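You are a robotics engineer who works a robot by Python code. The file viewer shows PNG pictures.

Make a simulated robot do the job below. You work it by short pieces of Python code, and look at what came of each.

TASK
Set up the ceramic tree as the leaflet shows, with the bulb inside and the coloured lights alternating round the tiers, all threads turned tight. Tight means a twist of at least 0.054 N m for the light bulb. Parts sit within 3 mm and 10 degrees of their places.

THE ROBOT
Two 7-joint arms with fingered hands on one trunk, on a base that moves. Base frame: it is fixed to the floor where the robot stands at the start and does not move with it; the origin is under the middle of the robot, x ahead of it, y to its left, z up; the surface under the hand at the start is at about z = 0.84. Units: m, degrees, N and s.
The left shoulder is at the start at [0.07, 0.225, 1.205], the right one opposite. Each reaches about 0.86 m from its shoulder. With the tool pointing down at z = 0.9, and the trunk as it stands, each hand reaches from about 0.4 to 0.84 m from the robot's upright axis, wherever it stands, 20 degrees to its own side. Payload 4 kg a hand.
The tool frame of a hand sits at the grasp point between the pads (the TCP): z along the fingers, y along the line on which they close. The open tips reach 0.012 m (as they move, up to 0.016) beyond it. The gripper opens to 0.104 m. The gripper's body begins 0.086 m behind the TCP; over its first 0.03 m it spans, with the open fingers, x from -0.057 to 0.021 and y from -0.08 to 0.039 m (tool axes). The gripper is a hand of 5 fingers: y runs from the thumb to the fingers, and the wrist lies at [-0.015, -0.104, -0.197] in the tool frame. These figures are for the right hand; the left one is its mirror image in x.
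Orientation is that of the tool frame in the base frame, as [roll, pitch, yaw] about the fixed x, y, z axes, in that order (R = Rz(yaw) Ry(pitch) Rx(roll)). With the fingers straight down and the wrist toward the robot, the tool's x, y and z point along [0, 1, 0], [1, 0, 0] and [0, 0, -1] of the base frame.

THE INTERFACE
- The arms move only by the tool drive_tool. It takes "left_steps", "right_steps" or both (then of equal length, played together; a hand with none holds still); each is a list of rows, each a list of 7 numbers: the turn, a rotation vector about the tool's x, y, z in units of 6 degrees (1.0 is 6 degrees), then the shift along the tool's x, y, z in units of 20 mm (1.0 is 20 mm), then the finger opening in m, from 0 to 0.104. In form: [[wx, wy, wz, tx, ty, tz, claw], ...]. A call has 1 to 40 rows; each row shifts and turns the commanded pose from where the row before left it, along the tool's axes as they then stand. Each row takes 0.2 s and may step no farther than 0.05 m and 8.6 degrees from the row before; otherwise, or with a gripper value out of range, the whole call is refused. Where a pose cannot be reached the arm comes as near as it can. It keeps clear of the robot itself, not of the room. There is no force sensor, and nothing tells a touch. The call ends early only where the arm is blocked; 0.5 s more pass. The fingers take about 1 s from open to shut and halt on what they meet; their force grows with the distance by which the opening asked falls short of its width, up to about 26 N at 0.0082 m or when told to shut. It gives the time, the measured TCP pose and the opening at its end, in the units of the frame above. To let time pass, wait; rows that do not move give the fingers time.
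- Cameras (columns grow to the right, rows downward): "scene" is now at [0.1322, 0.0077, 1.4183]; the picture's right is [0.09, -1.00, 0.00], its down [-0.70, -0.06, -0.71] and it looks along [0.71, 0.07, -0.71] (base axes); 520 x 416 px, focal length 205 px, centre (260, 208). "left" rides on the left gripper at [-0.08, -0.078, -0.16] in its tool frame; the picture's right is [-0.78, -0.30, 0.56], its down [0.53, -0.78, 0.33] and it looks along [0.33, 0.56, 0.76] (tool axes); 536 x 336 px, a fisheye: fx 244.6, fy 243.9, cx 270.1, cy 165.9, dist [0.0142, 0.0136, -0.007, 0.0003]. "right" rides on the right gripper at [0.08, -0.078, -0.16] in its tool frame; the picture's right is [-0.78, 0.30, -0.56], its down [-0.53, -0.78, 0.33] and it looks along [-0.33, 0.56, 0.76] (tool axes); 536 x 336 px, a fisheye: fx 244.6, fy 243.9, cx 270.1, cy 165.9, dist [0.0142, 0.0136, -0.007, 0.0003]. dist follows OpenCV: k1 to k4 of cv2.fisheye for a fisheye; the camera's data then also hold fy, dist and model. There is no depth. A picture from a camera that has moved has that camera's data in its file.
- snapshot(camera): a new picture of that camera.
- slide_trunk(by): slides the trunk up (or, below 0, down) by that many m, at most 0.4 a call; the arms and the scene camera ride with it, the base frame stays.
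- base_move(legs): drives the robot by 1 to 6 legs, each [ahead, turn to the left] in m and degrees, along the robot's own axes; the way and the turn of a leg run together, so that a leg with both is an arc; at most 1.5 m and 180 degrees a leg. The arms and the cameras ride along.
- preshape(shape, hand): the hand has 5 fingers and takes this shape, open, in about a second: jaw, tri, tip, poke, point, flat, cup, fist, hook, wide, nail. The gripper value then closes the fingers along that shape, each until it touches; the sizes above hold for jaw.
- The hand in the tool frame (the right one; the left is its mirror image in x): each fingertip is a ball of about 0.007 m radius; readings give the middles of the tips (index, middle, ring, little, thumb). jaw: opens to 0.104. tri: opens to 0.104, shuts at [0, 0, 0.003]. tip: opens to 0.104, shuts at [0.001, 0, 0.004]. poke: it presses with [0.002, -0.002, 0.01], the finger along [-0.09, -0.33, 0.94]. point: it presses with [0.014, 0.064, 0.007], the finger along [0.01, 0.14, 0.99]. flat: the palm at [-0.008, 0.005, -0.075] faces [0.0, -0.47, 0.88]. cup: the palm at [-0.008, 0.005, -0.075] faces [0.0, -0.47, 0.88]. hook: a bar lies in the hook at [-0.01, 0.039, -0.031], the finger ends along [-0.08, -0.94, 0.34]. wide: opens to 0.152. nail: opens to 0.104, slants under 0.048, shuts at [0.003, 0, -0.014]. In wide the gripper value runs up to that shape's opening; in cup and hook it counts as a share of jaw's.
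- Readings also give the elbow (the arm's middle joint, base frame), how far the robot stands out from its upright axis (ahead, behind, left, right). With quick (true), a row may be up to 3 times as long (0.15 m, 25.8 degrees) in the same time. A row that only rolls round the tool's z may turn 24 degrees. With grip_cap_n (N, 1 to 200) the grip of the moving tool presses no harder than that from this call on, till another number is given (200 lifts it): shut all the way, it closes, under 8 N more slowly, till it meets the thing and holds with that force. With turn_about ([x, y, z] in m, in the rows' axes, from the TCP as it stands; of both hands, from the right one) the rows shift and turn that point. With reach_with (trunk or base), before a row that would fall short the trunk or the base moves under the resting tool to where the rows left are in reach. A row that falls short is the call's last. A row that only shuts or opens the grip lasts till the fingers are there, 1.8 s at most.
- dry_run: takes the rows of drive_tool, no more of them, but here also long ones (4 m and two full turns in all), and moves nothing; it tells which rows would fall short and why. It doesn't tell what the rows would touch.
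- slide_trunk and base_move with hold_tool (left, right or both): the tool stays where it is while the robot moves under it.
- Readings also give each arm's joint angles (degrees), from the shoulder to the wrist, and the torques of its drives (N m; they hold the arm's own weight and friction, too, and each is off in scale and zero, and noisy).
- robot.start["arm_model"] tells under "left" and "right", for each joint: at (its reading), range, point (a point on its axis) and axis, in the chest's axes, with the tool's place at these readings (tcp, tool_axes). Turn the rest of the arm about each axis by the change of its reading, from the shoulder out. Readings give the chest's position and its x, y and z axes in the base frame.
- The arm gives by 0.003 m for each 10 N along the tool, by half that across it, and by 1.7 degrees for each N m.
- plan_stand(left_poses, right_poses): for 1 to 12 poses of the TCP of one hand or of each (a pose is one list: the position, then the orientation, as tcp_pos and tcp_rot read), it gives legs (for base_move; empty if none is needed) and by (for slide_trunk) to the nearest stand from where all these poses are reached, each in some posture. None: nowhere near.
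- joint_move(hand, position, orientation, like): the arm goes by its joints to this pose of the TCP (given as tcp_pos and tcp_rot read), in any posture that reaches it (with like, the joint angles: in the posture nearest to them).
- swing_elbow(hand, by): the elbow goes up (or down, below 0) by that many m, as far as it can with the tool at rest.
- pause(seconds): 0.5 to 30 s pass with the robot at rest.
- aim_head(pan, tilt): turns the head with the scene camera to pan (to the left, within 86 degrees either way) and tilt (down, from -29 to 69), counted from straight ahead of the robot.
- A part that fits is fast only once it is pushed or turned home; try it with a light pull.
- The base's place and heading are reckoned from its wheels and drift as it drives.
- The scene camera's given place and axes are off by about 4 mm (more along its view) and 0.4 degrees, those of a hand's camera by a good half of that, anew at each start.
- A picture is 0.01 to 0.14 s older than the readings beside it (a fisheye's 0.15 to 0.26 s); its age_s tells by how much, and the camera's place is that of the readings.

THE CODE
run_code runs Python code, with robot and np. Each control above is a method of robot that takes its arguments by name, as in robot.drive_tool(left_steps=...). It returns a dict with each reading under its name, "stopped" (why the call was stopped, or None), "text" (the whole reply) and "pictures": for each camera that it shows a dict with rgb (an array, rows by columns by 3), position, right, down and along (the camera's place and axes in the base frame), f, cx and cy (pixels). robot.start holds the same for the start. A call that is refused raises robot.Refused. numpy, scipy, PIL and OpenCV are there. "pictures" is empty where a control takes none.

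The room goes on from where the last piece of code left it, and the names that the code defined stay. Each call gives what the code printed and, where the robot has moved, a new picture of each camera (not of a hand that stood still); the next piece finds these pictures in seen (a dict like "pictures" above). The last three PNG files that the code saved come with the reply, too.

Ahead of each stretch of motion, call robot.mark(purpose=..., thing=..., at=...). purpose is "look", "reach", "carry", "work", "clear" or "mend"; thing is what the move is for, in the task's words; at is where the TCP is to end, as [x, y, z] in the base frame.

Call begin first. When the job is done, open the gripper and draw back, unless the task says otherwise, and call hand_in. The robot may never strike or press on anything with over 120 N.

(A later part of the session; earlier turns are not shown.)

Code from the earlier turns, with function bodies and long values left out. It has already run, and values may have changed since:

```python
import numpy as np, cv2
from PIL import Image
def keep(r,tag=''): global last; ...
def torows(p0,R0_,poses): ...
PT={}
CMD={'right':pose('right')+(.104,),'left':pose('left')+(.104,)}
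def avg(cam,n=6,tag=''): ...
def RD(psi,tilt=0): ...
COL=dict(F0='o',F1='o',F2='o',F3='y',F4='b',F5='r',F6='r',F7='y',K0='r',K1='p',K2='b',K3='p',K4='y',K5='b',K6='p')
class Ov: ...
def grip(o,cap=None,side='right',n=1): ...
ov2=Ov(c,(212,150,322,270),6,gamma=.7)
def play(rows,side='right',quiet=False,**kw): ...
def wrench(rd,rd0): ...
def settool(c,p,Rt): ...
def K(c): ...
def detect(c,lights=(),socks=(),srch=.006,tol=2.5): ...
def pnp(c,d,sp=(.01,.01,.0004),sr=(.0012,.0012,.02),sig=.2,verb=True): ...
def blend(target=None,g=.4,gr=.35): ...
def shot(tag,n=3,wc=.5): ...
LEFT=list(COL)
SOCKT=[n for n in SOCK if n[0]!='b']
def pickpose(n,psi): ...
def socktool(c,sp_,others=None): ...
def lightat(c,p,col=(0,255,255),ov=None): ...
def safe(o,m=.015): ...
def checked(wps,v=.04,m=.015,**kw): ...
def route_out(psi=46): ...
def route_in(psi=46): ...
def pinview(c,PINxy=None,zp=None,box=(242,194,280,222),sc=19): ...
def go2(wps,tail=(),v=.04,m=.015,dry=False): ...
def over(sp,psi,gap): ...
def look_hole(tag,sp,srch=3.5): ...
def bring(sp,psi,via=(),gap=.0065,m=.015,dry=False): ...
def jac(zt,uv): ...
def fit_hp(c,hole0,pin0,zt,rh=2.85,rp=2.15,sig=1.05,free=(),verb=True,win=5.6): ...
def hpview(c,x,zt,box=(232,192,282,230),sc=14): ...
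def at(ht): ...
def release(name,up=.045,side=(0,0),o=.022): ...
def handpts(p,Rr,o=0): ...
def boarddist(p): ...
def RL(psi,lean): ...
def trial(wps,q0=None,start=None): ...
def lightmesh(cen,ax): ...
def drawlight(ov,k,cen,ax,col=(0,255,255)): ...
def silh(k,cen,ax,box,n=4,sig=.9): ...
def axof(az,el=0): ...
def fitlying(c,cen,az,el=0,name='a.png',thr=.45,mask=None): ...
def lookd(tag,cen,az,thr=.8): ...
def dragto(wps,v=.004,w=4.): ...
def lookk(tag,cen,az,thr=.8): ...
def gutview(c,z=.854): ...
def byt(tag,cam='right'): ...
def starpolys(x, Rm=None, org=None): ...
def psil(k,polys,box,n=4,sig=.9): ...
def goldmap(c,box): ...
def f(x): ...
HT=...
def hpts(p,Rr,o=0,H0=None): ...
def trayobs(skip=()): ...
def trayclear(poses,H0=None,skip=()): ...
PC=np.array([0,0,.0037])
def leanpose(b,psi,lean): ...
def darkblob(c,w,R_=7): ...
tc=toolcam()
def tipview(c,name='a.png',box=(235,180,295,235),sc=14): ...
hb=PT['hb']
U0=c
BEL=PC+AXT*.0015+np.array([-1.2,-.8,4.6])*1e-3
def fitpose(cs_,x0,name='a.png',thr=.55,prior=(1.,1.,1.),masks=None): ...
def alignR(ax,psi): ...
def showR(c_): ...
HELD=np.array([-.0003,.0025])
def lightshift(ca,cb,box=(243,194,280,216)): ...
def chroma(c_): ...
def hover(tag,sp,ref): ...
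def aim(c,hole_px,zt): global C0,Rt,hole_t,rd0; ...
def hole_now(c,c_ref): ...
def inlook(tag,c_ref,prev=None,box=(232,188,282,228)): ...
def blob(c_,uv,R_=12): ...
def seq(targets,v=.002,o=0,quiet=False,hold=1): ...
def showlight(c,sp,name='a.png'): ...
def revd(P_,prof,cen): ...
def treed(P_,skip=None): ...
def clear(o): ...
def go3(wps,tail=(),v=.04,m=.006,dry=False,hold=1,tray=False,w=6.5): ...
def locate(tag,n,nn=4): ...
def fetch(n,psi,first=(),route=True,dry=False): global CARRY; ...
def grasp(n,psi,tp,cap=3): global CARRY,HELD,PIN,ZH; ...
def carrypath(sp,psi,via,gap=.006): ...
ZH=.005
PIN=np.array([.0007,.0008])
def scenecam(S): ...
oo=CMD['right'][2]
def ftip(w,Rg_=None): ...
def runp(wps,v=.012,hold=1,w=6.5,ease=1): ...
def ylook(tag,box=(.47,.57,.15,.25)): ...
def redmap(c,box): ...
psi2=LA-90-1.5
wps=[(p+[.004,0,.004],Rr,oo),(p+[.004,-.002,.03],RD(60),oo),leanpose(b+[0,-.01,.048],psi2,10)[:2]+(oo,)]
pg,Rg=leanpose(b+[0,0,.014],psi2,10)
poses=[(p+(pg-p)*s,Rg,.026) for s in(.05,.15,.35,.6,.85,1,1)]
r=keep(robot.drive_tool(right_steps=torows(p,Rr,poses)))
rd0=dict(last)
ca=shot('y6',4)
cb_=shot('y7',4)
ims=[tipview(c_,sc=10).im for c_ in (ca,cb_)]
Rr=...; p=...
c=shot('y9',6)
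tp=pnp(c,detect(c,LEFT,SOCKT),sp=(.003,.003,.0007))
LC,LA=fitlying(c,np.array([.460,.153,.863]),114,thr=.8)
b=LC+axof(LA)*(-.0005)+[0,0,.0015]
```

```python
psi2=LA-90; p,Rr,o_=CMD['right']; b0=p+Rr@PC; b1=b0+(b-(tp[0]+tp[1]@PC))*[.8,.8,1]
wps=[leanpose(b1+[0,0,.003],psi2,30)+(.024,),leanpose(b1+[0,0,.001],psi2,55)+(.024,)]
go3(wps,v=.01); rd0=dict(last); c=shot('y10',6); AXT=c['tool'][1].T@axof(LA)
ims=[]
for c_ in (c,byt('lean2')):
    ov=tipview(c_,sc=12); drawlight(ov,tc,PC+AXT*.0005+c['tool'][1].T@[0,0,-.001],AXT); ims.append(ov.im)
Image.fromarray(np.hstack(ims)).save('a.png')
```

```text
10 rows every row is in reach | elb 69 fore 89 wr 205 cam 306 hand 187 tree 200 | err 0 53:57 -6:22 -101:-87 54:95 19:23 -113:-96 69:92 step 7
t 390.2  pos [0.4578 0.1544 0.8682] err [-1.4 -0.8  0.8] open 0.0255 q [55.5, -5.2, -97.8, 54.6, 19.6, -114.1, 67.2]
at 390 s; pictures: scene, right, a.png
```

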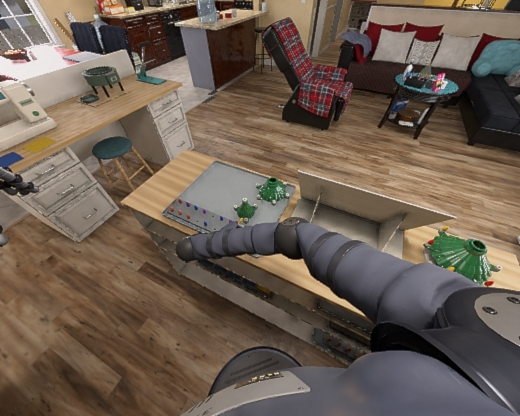

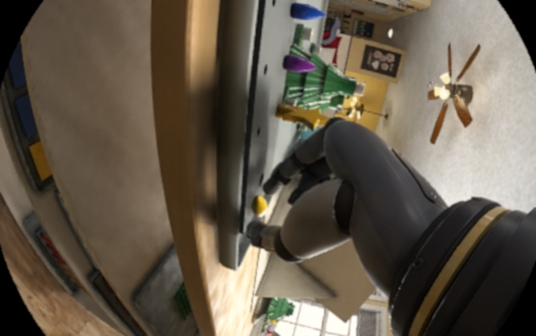

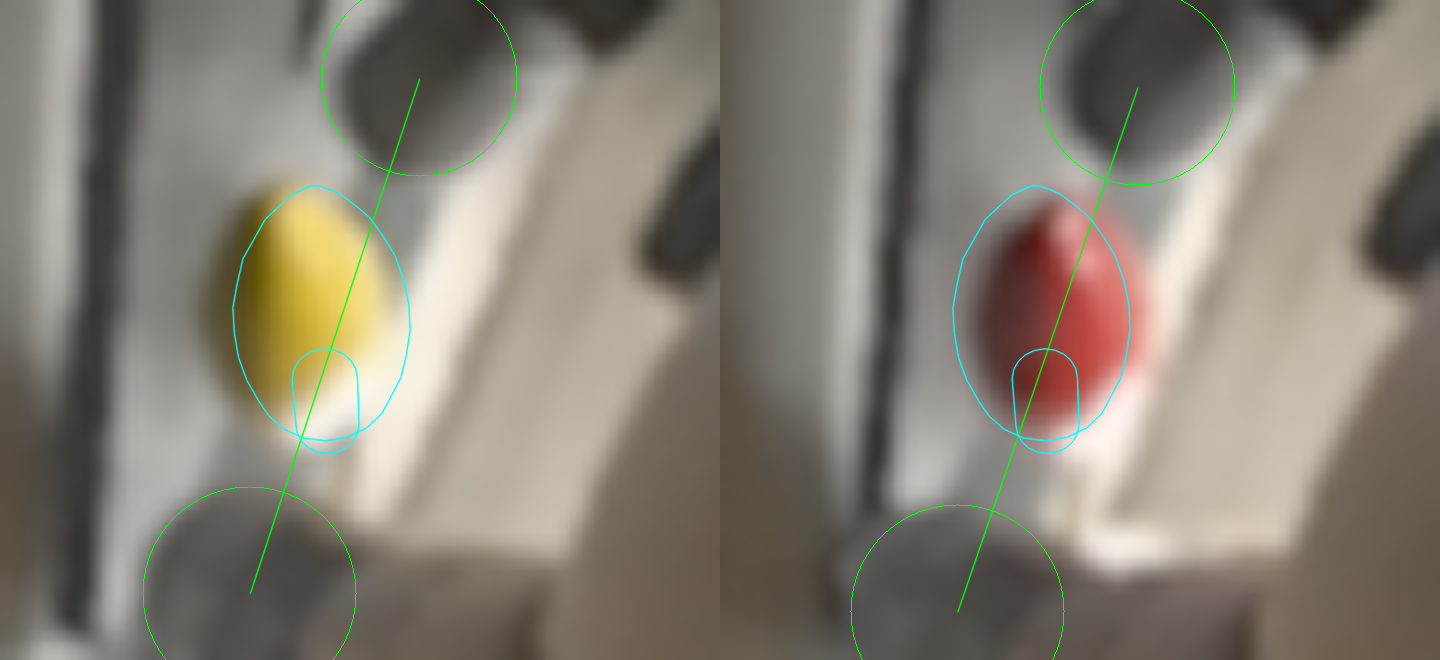

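```python
seq([CMD['right'][0]+[0,0,-.0028]],o=.024); print(wrench(last,rd0)[0]); ca=shot('y11',5); grip(0,cap=2); play([[0,0,0,0,0,0,0]]*2); c=shot('y12',5); print(last['right_fingertips'])
ims=[]
for c_ in (ca,c,byt('lean3')):
    ov=tipview(c_,sc=10); drawlight(ov,tc,PC+AXT*.0005+c['tool'][1].T@[0,0,-.001],AXT); ims.append(ov.im)
Image.fromarray(np.hstack(ims)).save('a.png')
```

```text
t 390.8  pos [0.4568 0.1543 0.8648] err [-2.4 -0.9  0.2]
[-0.4 -0.2 -0.2]
t 391.7 open 0.0091 tips [[-0.2, 13.9, 5.7], [-8.9, -4.2, -47.5], [0.1, -16.3, 2.8]] 
t 392.3  pos [0.4583 0.1564 0.8662] err [-0.9  1.2  1.6] [0.3 0.2 0.3] open 0.009 tq [13.42, -4.37, 2.39, 1.53, 0.14, -0.81, 0.01]
[[0.001, 0.013, 0.0049], [-0.0075, -0.0045, -0.0497], [-0.025, -0.0064, -0.0575], [-0.0363, -0.0079, -0.0649], [0.0, -0.0135, 0.0016]]
at 392 s; pictures: scene, right, a.png
```

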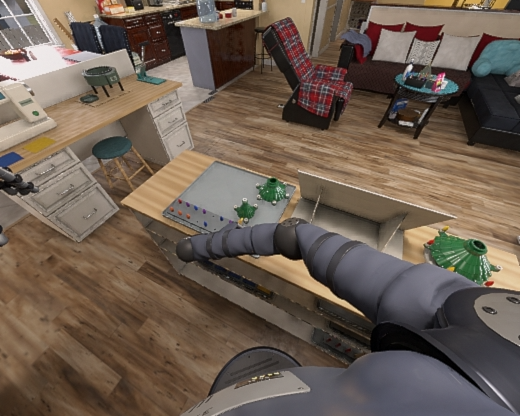

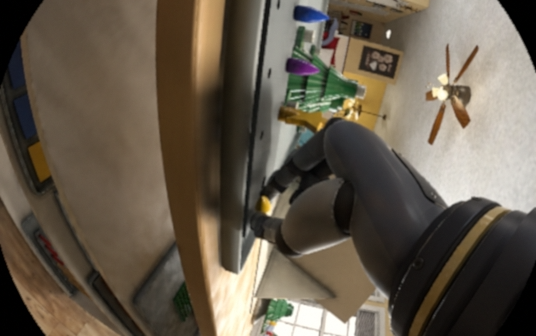

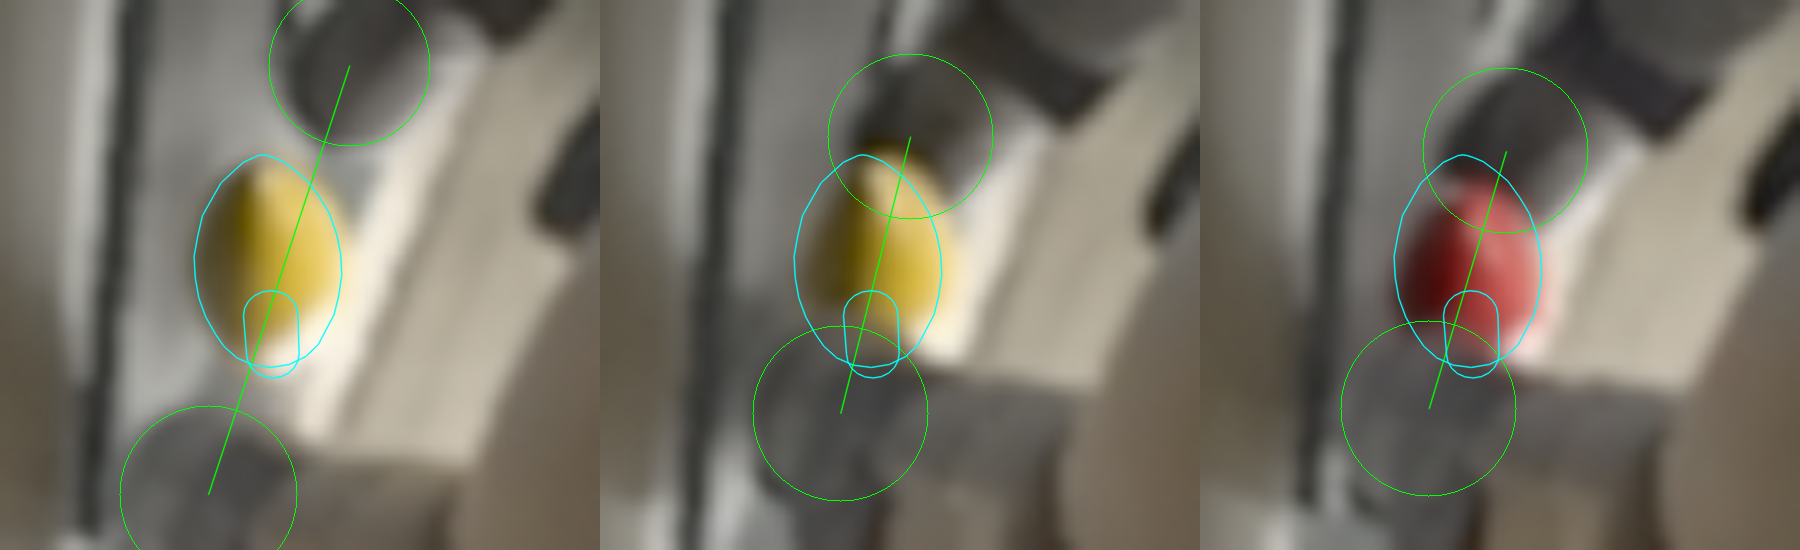

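```python
p,Rr,_=CMD['right']
wps=[(p+[0,0,.012],RL(psi2,53),0),leanpose([.468,.153,.887],psi2,20)+(0,),leanpose(hb+[-.0005,0,.023],psi2,-34)+(0,)]
robot.mark(purpose='mend',thing='yellow light',at=[float(x) for x in hb+[0,0,.012]])
go3(wps,v=.012,w=8.,hold=1)
c=shot('yu0',6); tp=pnp(c,detect(c,LEFT,SOCKT),sp=(.003,.003,.001)); settool(c,*tp); print(last['right_fingertips'])
ims=[]
for c_ in (c,U0):
    ov=tipview(c_,sc=13); drawlight(ov,tc,BEL,AXT); ov.hc(K(c_),hb,.0055); ims.append(ov.im)
Image.fromarray(np.hstack(ims)).save('a.png')
```

```text
15 rows every row is in reach | elb 45 fore 65 wr 138 cam 180 hand 130 tree 200 | err 0 43:62 -5:46 -104:-81 55:107 5:28 -114:-48 67:119 step 10
t 395.5  pos [0.4824 0.1592 0.882 ] err [-2.1  0.2 -1.1] open 0.009 q [37.2, 45.3, -73.5, 106.2, 5.7, -47.8, 112.5]
pnp n 12 d mm [2.1 1.  1.1] deg [-0.45 -0.15 -0.08] rms px 0.12
[[0.0018, 0.0116, 0.0048], [-0.0077, -0.0038, -0.051], [-0.0251, -0.0068, -0.0589], [-0.0357, -0.0083, -0.0656], [-0.0008, -0.0149, 0.0028]]
at 395 s; pictures: scene, right, a.png
```

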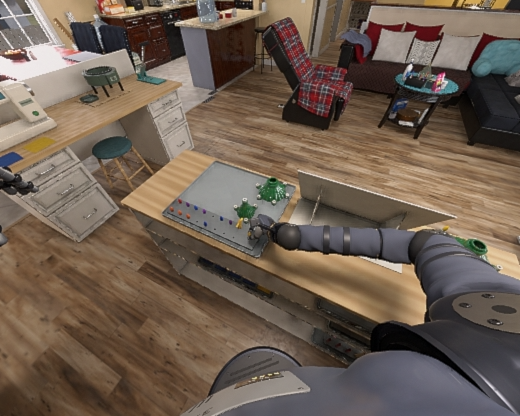

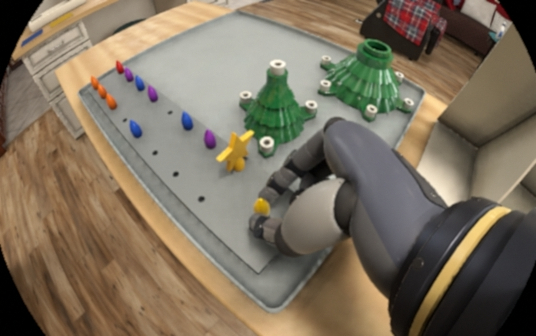

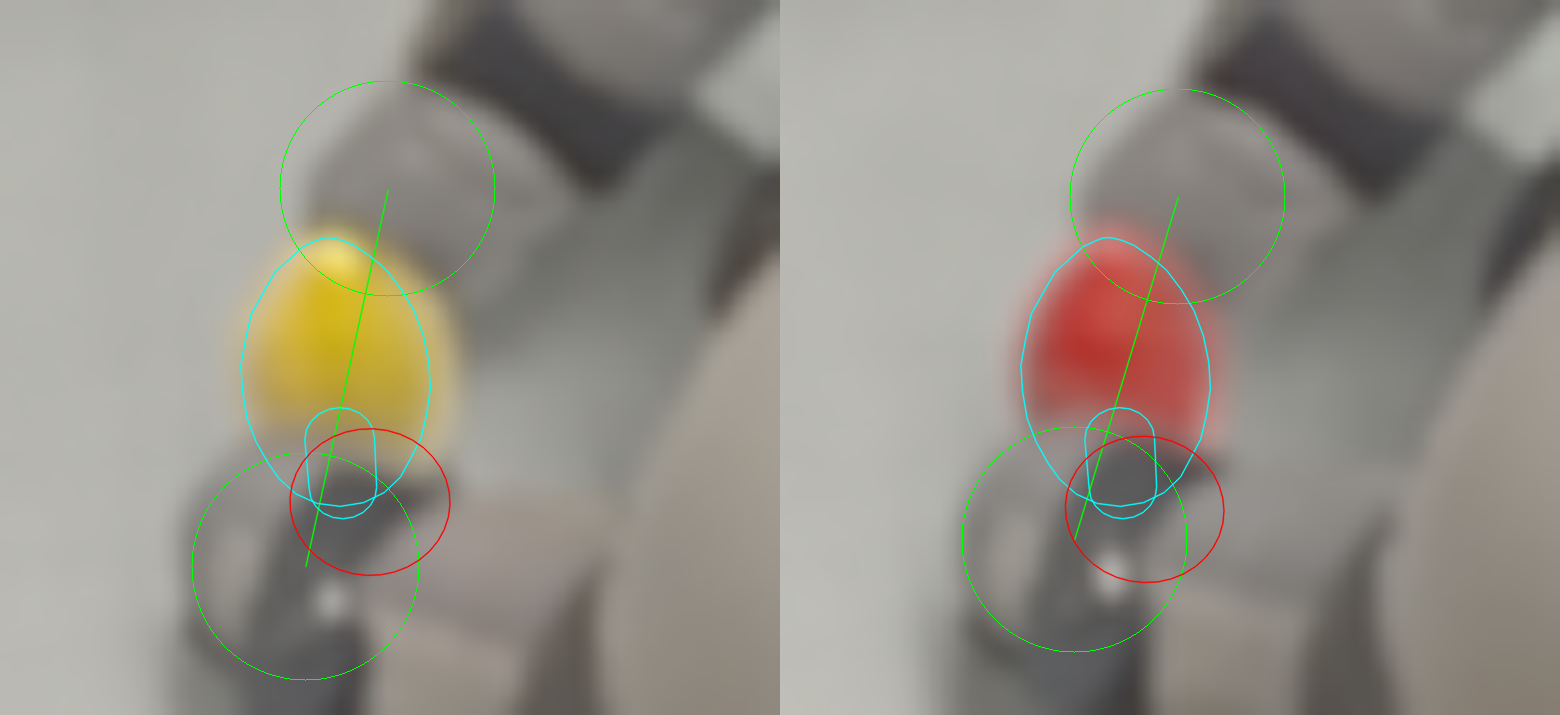

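```python
BEL2=BEL+np.array([.33,-.8,-2.9])*1e-3; w=tp[0]+tp[1]@BEL2; ax=tp[1]@AXT; print('belly',w,'axis',ax,'pin end - hole',((w-ax*.0178-hb)*1e3).round(1))
p,Rr,_=CMD['right']; rd0=dict(last); YU0=c; d_=np.r_[(hb-w)[:2]*.85,0]; dz=.8652-w[2]
seq([p+d_+[0,0,-.002],p+d_+[0,0,dz]],v=.004); print(wrench(last,rd0)[0],last['right_opening'])
c=shot('yu1',6); tp=pnp(c,detect(c,LEFT,SOCKT),sp=(.003,.003,.001)); settool(c,*tp); w=tp[0]+tp[1]@BEL2; ax=tp[1]@AXT; print('belly',w,'axis',ax,'pin end - hole',((w-ax*.0178-hb)*1e3).round(1))
ims=[]
for c_ in (YU0,c):
    ov=tipview(c_,sc=12); drawlight(ov,tc,BEL2,AXT); ov.hc(K(c_),hb,.0055); ims.append(ov.im)
Image.fromarray(np.hstack(ims)).save('a.png')
```

```text
belly [0.4828 0.1614 0.8793] axis [-0.0074  0.0253  0.9997] pin end - hole [-1.3 -0.   4.5]
t 396.7  pos [0.4837 0.1589 0.8682] err [-2.   0.2 -0.7]
[-0.1  1.  -1.3] 0.009
pnp n 12 d mm [2.2 1.  1.8] deg [-0.06 -0.04 -0.08] rms px 0.12
belly [0.4843 0.162  0.8668] axis [-0.0061  0.0173  0.9998] pin end - hole [ 0.2  0.7 -8. ]
at 397 s; pictures: scene, right, a.png
```

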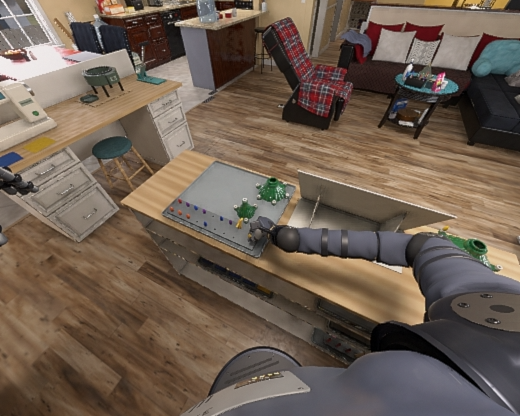

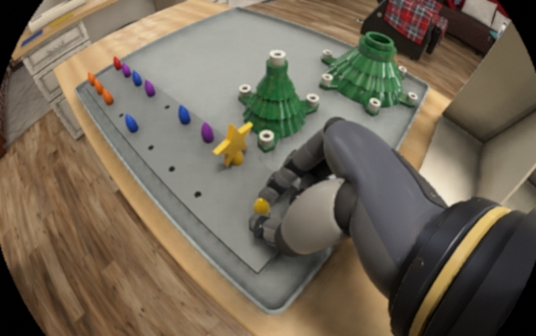

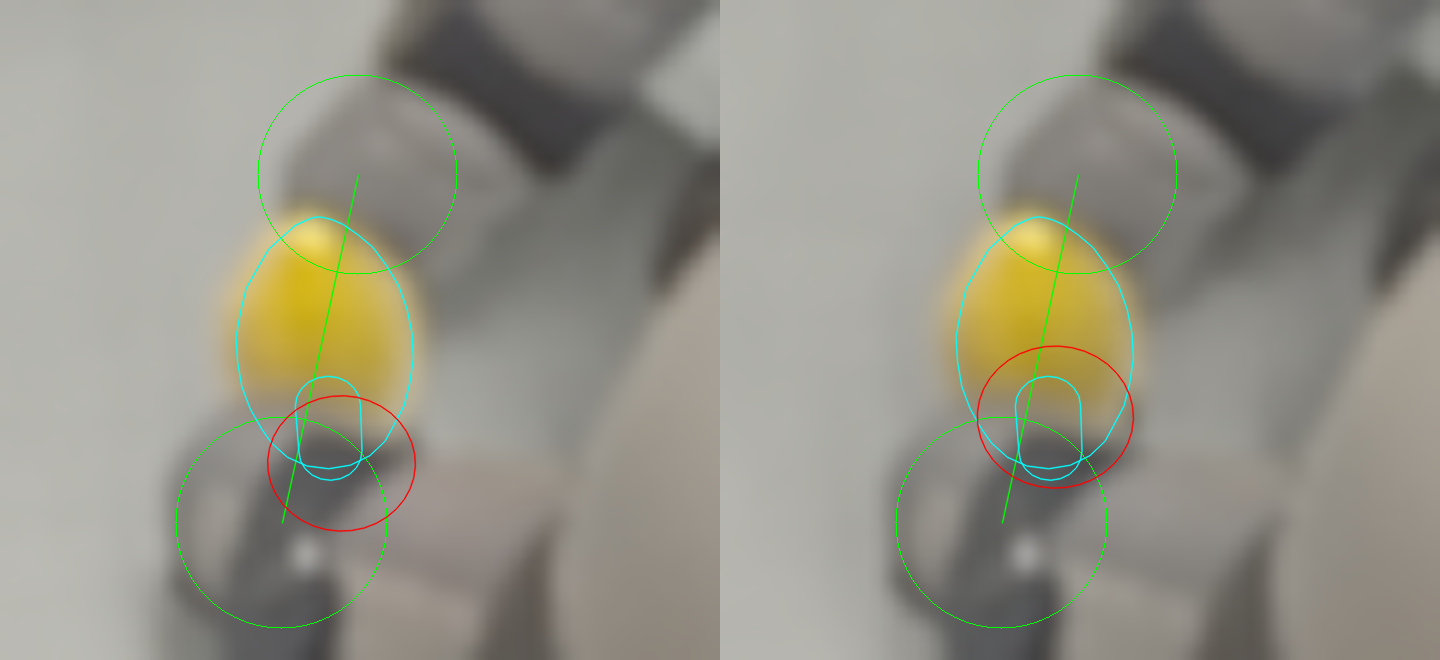

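```python
seq([CMD['right'][0]+[0,-.0005,-.0018]],v=.001); print(wrench(last,rd0)[0]); grip(.024,n=2)
c=shot('yu2',8); tp=pnp(c,detect(c,LEFT,SOCKT),sp=(.003,.003,.001)); settool(c,*tp); YU2=c
x1,cen,ax=fitpose([c],np.r_[hb*1e3-[0,0,.7],0.01,.01],thr=.8,prior=(.3,.3,.1))
```

```text
t 397.4  pos [0.4832 0.1585 0.8677] err [-2.5  0.3  0.6]
[ 0.6  2.9 -5. ]
t 399.1 open 0.0275 tips [[1.1, 20.0, 4.1], [-9.0, -4.6, -50.1], [1.0, -18.5, 1.6]] 
pnp n 12 d mm [ 2.3  0.2 -0.3] deg [-0.06 -0.04 -0.13] rms px 0.16
shoulder [484.2 160.9 856.3] tilt 0.7 toward -113.0
at 399 s; pictures: scene, right, a.png
```

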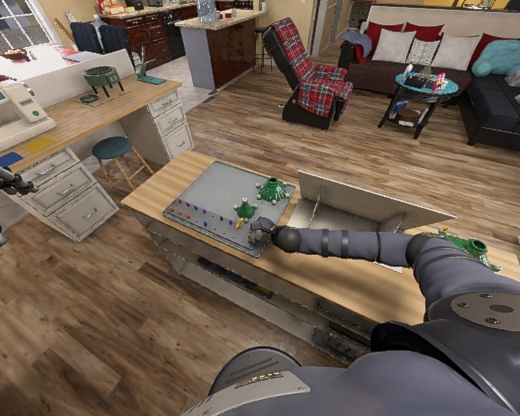

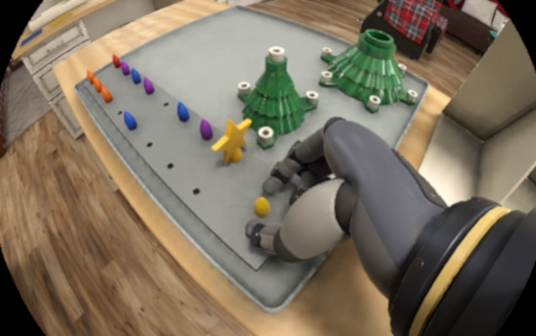

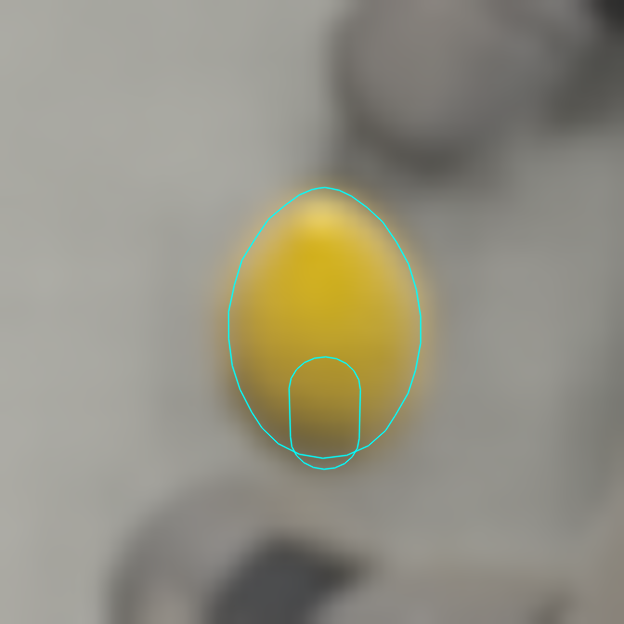

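```python
LOFF=np.array([-.0008,.001,.0043]); PT['Y']=np.r_[hb[:2],.8673]; COL['Y']='y'
pg,Rg=pickpose('Y',28); robot.mark(purpose='mend',thing='yellow light',at=[float(x) for x in pg])
blend(tp,.6,.4); p,Rr,_=CMD['right']
wps=[(p+[0,0,.026],RL(psi2,-30),.03),(pg+[0,0,.04],Rg,.05)]
trayclear([(pg+[0,0,.04],Rg,.104)]); trayclear([(pg,Rg,.022)])
go3(wps,v=.02,hold=0)
r=keep(robot.preshape(shape='tri',hand='right')); CMD['right']=CMD['right'][:2]+(.104,)
p,Rr,_=CMD['right']; poses=[(p+[0,0,-.016*s],Rr,.022) for s in(.1,.3,.6,.85,1,1)]
r=keep(robot.drive_tool(right_steps=torows(p,Rr,poses))); CMD['right']=poses[-1]
c,tp,e=locate('preY','Y'); blend(tp,.6,.4); go3([(pg,Rg,.021)],v=.012); c0,tp,e=locate('openY','Y')
def lv(c_,w=None,sc=11):
    ov=Ov(c_,(238,185,288,225),sc,gamma=.55); drawlight(ov,tc,(e if w is None else w)+[0,0,.0015],np.array([0,0,-1.])); return ov.im
Image.fromarray(np.hstack([lv(c0),lv(byt('openK4')),lv(byt('openF3'))])).save('a.png')
```

```text
nearest thing 17 mm (0, (np.int64(0), np.int64(24))) lowest knuckle 0.9006 cam [0.376 0.196 1.072]
   nearest thing 10 mm (0, (np.int64(2), np.int64(25))) lowest knuckle 0.8606 cam [0.376 0.196 1.032]
8 rows every row is in reach | elb 46 fore 66 wr 129 cam 182 hand 126 tree 200 | err 0 36:54 32:45 -82:-73 104:108 5:21 -86:-47 90:112 step 8
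t 401.2  pos [0.4816 0.1596 0.9115] err [-1.3 -1.6 -0.1] open 0.0488 q [54.5, 32.1, -82.3, 104.4, 21.0, -85.6, 90.8]
pnp n 10 d mm [ 2.3  0.3 -0.1] deg [ 0.   -0.07 -0.11] rms px 0.11
   Y in tool [-0.5  0.3 27.8]
5 rows every row is in reach | elb 50 fore 70 wr 155 cam 255 hand 154 tree 200 | err 0 51:53 30:31 -84:-83 99:102 18:19 -83:-81 91:92 step 1
t 405.0  pos [0.4812 0.1593 0.872 ] err [-1.7 -1.9  0.4] open 0.0232 q [51.1, 30.6, -83.5, 99.3, 17.4, -80.9, 91.3]
pnp n 9 d mm [2.6 0.9 0.2] deg [-0.   -0.06 -0.5 ] rms px 0.14
   Y in tool [0.3 0.2 4.6]
at 405 s; pictures: scene, right, a.png
```

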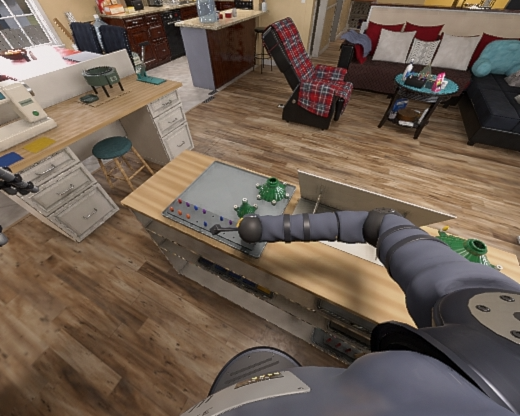

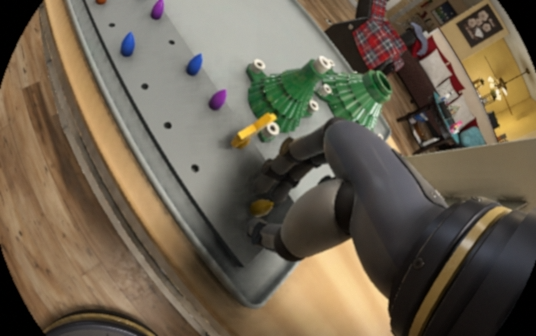

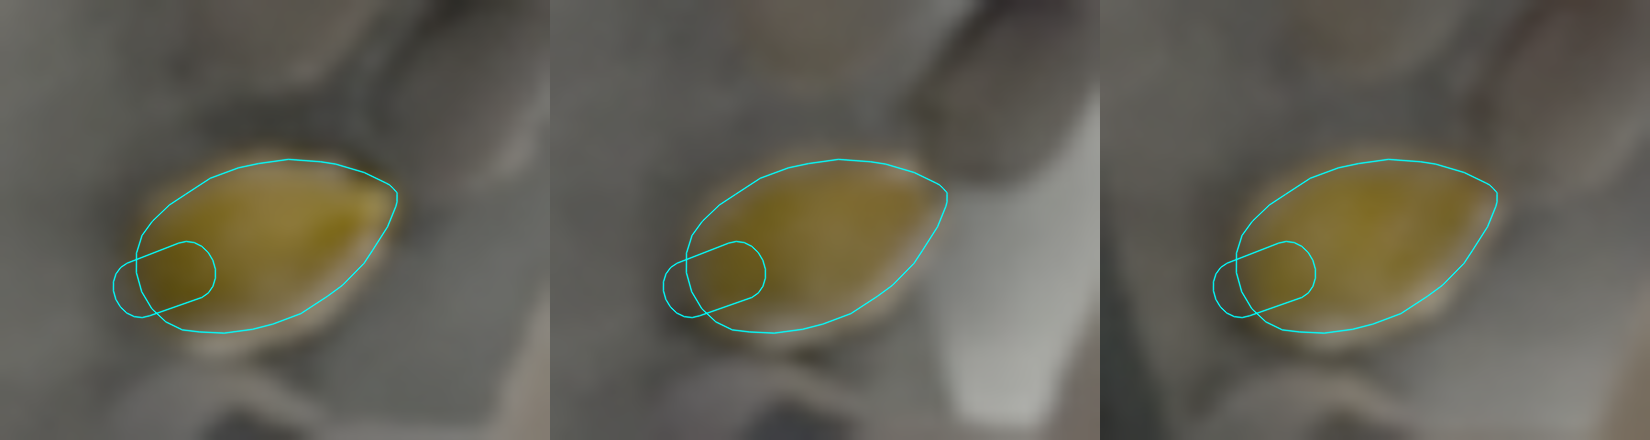

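```python
def tips(): return (np.array(last['right_fingertips'])[[0,1,4]]*1e3).round(1).tolist()
grip(0,cap=7); cs=[shot('t0',5)]
seq([CMD['right'][0]+[0,0,.0045]],v=.0025); cs.append(shot('t1',5)); print(last['time'],last['right_opening'],tips())
for i in range(2):
    keep(robot.pause(seconds=1.)); cs.append(shot('t%d'%(i+2),5)); print(last['time'],last['right_opening'],tips(),lightshift(cs[-2],cs[-1],(250,196,278,210)))
Image.fromarray(np.hstack([lv(c_,sc=9) for c_ in cs])).save('a.png')
```

```text
t 406.5 open 0.0057 tips [[9.1, 6.5, 3.8], [-8.2, 9.2, 4.5], [-0.6, -10.2, 1.9]] 
t 407.6  pos [0.481  0.1596 0.8768] err [-1.9 -1.6  0.7]
407.6 0.0046 [[9.1, 6.5, 3.8], [-8.2, 9.2, 4.5], [0.3, -10.4, 3.4]]
408.6 0.0046 [[9.1, 6.5, 3.8], [-8.2, 9.2, 4.5], [0.3, -10.4, 3.4]] (array([-0.13,  0.03]), np.float32(-0.1), 0.998)
409.6 0.0046 [[9.1, 6.5, 3.8], [-8.2, 9.2, 4.5], [0.3, -10.4, 3.4]] (array([ 0.04, -0.02]), np.float32(-0.0), 1.0)
at 410 s; pictures: scene, right, a.png
```

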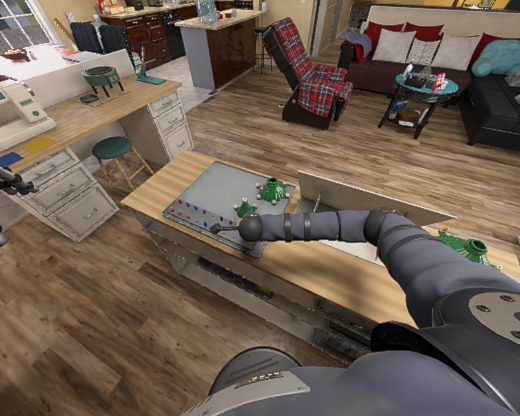

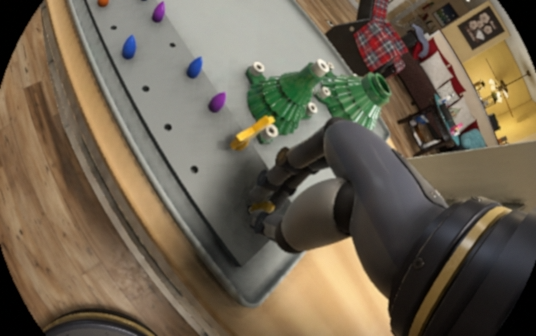

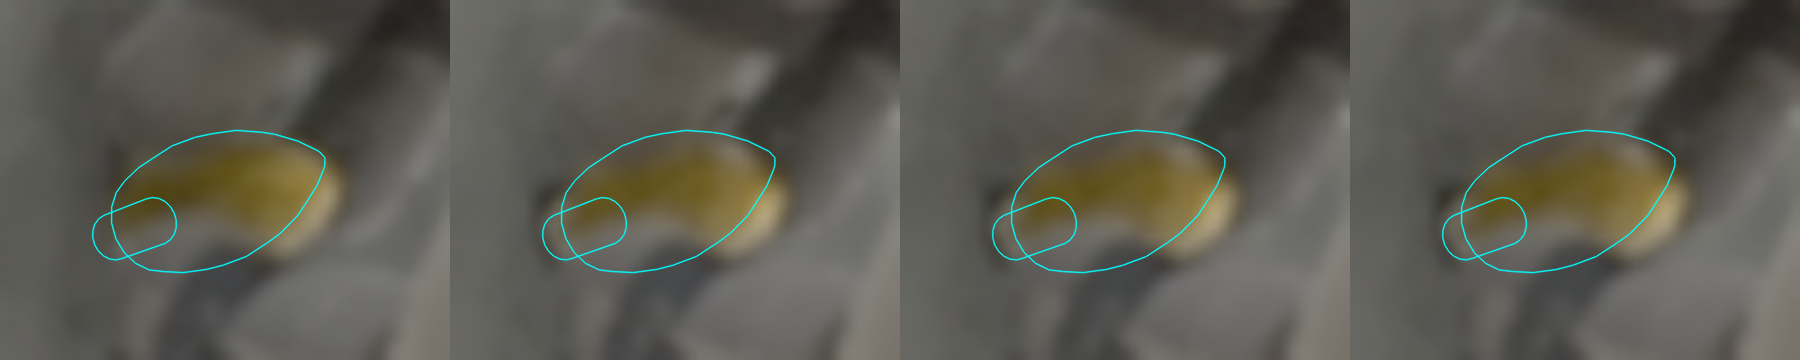

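```python
import inspect
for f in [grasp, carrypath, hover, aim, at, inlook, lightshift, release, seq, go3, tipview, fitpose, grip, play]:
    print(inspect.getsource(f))
print(last['text'][:1500])
```

```text
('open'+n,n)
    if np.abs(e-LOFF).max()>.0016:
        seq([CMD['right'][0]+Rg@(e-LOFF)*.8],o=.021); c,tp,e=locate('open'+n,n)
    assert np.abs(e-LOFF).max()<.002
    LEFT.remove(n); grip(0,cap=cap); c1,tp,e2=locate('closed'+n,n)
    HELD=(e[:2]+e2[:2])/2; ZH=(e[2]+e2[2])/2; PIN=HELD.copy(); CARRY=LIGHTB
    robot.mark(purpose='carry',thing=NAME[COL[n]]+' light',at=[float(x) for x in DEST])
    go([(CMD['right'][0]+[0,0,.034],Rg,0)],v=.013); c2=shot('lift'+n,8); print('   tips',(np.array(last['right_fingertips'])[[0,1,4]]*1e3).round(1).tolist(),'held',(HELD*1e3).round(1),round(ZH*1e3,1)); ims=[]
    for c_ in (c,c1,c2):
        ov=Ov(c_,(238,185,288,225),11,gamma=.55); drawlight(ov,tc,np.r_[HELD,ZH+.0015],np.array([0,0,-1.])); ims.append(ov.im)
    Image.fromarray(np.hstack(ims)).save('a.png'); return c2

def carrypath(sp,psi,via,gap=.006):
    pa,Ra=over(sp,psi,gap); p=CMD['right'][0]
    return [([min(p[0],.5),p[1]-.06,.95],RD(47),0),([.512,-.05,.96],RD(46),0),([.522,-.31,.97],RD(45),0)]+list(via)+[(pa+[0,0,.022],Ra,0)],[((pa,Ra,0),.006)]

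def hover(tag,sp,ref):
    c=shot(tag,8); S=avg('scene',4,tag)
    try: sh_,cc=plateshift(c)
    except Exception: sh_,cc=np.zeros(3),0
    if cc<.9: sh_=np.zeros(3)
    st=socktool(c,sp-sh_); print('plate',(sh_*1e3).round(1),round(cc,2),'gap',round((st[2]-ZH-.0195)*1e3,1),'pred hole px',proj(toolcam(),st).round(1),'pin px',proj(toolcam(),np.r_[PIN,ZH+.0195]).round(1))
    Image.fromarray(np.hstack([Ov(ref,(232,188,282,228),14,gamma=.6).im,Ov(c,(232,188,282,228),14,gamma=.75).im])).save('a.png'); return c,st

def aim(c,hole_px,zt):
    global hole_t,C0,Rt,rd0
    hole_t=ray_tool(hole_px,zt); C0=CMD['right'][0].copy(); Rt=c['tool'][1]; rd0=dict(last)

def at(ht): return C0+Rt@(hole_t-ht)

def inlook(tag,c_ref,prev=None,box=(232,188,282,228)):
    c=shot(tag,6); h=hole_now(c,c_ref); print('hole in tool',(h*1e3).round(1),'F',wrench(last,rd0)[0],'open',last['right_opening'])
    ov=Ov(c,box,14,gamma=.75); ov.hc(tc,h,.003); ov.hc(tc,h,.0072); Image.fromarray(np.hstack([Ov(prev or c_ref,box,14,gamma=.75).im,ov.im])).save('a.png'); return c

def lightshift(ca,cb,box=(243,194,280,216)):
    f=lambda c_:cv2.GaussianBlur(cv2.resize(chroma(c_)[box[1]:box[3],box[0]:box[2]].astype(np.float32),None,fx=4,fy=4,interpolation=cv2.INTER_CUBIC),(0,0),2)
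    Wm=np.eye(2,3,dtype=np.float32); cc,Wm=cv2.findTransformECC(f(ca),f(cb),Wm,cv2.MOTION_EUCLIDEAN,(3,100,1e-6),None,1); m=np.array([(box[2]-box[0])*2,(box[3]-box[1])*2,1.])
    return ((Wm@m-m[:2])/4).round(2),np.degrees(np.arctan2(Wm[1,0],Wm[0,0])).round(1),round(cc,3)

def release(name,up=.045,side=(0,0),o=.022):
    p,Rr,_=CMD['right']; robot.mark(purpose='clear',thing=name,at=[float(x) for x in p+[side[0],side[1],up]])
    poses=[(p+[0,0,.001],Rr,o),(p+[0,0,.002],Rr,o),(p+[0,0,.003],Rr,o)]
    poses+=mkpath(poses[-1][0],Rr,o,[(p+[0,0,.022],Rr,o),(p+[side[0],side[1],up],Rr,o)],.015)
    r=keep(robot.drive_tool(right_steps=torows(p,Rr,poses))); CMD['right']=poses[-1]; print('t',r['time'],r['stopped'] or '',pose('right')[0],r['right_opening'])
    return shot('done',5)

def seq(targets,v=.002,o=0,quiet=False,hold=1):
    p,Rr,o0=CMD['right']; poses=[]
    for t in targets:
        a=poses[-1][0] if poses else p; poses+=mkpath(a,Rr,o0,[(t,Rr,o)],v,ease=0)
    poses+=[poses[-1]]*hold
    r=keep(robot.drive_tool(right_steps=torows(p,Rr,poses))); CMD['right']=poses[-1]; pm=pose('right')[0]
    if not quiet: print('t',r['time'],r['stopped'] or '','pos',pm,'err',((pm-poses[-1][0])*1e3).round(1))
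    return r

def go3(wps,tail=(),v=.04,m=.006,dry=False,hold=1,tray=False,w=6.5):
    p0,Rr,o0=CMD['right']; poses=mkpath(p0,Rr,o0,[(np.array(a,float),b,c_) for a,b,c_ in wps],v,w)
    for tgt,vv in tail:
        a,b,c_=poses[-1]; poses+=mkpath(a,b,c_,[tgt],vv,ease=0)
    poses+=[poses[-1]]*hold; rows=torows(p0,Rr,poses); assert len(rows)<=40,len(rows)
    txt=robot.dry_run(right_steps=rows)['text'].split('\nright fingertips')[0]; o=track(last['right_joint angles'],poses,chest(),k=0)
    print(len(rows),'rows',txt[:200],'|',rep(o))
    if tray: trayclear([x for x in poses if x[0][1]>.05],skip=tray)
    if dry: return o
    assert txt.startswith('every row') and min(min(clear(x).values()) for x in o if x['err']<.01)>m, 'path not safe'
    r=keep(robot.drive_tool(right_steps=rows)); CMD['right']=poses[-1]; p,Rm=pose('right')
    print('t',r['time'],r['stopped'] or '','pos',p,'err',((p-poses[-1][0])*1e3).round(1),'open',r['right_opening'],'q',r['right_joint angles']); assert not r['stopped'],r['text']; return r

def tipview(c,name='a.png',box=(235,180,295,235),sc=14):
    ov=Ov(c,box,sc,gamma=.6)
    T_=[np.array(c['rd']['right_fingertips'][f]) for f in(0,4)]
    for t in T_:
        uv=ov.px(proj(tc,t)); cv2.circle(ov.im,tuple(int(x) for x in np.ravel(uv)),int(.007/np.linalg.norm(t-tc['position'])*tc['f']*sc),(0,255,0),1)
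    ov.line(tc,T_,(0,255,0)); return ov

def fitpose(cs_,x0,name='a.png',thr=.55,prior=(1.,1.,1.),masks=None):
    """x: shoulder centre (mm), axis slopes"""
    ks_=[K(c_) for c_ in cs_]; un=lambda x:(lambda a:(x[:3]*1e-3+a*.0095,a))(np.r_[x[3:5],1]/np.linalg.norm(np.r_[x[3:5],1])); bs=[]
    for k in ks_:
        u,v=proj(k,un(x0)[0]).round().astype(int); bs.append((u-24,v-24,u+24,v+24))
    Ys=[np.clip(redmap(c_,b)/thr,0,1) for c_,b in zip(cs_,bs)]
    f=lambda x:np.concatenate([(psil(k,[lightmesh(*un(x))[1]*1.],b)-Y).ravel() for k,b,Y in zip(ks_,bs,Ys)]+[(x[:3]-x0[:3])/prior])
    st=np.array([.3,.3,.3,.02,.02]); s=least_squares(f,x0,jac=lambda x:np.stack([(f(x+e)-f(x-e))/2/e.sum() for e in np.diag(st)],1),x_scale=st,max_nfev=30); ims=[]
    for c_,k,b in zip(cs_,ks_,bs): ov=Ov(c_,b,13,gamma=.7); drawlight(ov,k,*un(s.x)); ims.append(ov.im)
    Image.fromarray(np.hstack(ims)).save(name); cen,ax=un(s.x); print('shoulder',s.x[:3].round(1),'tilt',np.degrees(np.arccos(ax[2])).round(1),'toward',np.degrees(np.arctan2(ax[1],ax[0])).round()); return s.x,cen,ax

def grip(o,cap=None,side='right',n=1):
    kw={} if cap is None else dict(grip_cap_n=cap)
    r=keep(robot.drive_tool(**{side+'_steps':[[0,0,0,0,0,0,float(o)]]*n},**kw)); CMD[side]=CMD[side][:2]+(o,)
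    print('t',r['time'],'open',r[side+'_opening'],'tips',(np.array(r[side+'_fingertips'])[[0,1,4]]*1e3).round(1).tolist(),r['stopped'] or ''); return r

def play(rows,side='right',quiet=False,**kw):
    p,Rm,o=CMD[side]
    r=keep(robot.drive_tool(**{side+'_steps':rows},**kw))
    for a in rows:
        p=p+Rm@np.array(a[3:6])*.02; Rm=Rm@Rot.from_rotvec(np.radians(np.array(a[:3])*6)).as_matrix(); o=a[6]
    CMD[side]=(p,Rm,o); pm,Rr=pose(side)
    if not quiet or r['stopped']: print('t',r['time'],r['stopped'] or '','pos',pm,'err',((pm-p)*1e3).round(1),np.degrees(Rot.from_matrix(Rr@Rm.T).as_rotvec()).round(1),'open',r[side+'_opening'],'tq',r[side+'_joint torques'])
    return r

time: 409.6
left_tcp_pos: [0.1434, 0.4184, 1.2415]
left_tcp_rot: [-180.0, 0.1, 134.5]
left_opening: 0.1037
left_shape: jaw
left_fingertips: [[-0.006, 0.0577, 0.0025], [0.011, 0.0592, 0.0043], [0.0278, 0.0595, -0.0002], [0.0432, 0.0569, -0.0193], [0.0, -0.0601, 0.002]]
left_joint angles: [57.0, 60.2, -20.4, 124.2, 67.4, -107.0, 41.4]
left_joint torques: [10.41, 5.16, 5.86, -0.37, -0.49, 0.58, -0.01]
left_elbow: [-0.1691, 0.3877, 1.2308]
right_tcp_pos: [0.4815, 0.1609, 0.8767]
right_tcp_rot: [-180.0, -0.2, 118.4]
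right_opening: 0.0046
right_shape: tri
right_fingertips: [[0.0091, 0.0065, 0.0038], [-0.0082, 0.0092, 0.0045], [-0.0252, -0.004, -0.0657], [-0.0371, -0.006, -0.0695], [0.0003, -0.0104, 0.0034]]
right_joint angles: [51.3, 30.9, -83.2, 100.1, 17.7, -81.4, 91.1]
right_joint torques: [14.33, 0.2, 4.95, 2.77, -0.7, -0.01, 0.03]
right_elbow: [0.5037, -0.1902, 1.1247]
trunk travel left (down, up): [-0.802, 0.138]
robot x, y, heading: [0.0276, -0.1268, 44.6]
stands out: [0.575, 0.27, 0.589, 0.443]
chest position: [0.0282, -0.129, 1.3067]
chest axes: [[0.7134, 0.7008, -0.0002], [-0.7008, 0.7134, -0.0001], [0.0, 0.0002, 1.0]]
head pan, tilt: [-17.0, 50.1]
at 410 s; pictures: none, as the robot has not moved
```

```python
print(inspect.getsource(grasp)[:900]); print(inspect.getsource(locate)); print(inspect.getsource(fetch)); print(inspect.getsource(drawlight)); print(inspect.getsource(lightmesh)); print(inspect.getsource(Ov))
print(HELD,ZH,PIN,CMD['right'])
c=avg('right',6,'ychk')
ov=Ov(c,(235,180,295,235),14,gamma=.6); ov2=Ov(c,(235,180,295,235),14,gamma=.6); drawlight(ov2,tc,np.r_[HELD,ZH+.0015],np.array([0,0,-1.]))
Image.fromarray(np.hstack([ov.im,ov2.im])).save('a.png')
```

```text
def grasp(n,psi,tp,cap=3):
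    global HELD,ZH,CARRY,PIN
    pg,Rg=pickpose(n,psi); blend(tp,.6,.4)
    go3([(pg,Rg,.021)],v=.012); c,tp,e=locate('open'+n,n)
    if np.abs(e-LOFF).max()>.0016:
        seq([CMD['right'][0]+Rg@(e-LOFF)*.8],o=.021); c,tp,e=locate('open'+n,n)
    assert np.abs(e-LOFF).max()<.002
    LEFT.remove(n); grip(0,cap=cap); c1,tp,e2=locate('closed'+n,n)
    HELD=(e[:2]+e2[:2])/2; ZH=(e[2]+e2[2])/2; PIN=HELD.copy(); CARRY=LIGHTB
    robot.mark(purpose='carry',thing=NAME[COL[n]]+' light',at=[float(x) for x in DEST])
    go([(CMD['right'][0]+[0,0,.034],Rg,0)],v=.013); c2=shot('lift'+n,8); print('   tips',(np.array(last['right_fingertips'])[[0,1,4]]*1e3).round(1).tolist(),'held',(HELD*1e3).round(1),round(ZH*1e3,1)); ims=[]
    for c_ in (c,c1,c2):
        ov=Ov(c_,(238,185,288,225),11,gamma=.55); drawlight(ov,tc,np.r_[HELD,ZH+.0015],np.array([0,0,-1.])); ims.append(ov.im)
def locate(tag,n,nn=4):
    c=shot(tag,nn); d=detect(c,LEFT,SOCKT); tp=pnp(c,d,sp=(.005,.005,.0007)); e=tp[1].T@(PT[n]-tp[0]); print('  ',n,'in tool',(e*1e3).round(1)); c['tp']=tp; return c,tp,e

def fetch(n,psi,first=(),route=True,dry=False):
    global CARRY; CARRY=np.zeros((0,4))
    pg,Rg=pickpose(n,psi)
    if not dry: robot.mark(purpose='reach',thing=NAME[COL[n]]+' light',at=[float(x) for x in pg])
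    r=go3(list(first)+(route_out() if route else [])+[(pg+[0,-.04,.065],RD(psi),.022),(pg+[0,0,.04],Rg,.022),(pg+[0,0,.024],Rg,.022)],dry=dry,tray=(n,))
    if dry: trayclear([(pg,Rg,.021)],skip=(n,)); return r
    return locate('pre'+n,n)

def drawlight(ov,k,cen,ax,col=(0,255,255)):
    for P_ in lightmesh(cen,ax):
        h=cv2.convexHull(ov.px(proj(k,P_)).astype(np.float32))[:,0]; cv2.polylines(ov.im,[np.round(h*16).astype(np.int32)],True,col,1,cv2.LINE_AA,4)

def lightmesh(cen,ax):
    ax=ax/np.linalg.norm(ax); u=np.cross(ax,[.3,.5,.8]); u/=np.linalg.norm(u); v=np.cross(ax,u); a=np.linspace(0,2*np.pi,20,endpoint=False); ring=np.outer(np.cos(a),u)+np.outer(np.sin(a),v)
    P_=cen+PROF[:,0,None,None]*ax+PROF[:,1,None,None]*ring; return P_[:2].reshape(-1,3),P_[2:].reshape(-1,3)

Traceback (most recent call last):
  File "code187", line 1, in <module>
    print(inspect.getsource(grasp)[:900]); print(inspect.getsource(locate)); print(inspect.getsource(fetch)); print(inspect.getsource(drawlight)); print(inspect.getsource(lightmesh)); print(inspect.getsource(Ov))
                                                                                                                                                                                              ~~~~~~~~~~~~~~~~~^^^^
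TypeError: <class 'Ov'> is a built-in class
at 410 s; pictures: none, as the robot has not moved
```

```python
print(HELD,ZH,PIN,CMD['right'])
c=avg('right',6,'ychk')
ov=Ov(c,(235,180,295,235),14,gamma=.6); ov2=Ov(c,(235,180,295,235),14,gamma=.6); drawlight(ov2,tc,np.r_[HELD,ZH+.0015],np.array([0,0,-1.]))
Image.fromarray(np.hstack([ov.im,ov2.im])).save('a.png')
Image.fromarray(np.clip(c['rgb'],0,255).astype(np.uint8)).resize((1072,672),Image.BICUBIC).save('b.png')
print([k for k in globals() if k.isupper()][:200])
```

```text
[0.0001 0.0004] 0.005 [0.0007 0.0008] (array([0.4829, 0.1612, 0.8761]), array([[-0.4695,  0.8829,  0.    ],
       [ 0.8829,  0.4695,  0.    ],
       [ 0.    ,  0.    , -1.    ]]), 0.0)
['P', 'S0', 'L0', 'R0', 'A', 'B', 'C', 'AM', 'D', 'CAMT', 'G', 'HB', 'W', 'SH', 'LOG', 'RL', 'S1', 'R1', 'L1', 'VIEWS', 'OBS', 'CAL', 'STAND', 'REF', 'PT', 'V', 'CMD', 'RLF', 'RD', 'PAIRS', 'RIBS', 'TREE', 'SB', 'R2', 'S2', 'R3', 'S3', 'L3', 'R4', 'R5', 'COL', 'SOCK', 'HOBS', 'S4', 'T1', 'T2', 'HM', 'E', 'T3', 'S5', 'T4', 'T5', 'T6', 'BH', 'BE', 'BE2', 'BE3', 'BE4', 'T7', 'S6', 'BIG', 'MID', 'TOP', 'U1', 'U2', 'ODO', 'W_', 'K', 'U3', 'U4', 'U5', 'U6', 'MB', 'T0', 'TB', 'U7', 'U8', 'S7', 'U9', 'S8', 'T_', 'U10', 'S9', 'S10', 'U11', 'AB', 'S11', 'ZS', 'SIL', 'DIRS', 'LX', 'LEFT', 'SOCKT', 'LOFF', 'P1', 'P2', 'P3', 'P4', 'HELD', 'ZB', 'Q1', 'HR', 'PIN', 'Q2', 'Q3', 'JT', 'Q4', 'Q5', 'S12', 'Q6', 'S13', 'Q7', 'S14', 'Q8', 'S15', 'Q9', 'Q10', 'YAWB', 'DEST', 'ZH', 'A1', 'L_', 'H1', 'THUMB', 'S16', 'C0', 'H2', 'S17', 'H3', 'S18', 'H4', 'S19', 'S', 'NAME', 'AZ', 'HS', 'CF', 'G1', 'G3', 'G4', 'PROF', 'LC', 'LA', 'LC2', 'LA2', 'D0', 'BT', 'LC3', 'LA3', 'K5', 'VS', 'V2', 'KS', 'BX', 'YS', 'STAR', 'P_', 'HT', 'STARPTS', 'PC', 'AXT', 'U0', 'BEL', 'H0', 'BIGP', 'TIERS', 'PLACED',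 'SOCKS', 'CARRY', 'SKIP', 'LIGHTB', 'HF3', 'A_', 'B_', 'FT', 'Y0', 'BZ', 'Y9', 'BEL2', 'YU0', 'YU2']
at 410 s; pictures: a.png, b.png
```

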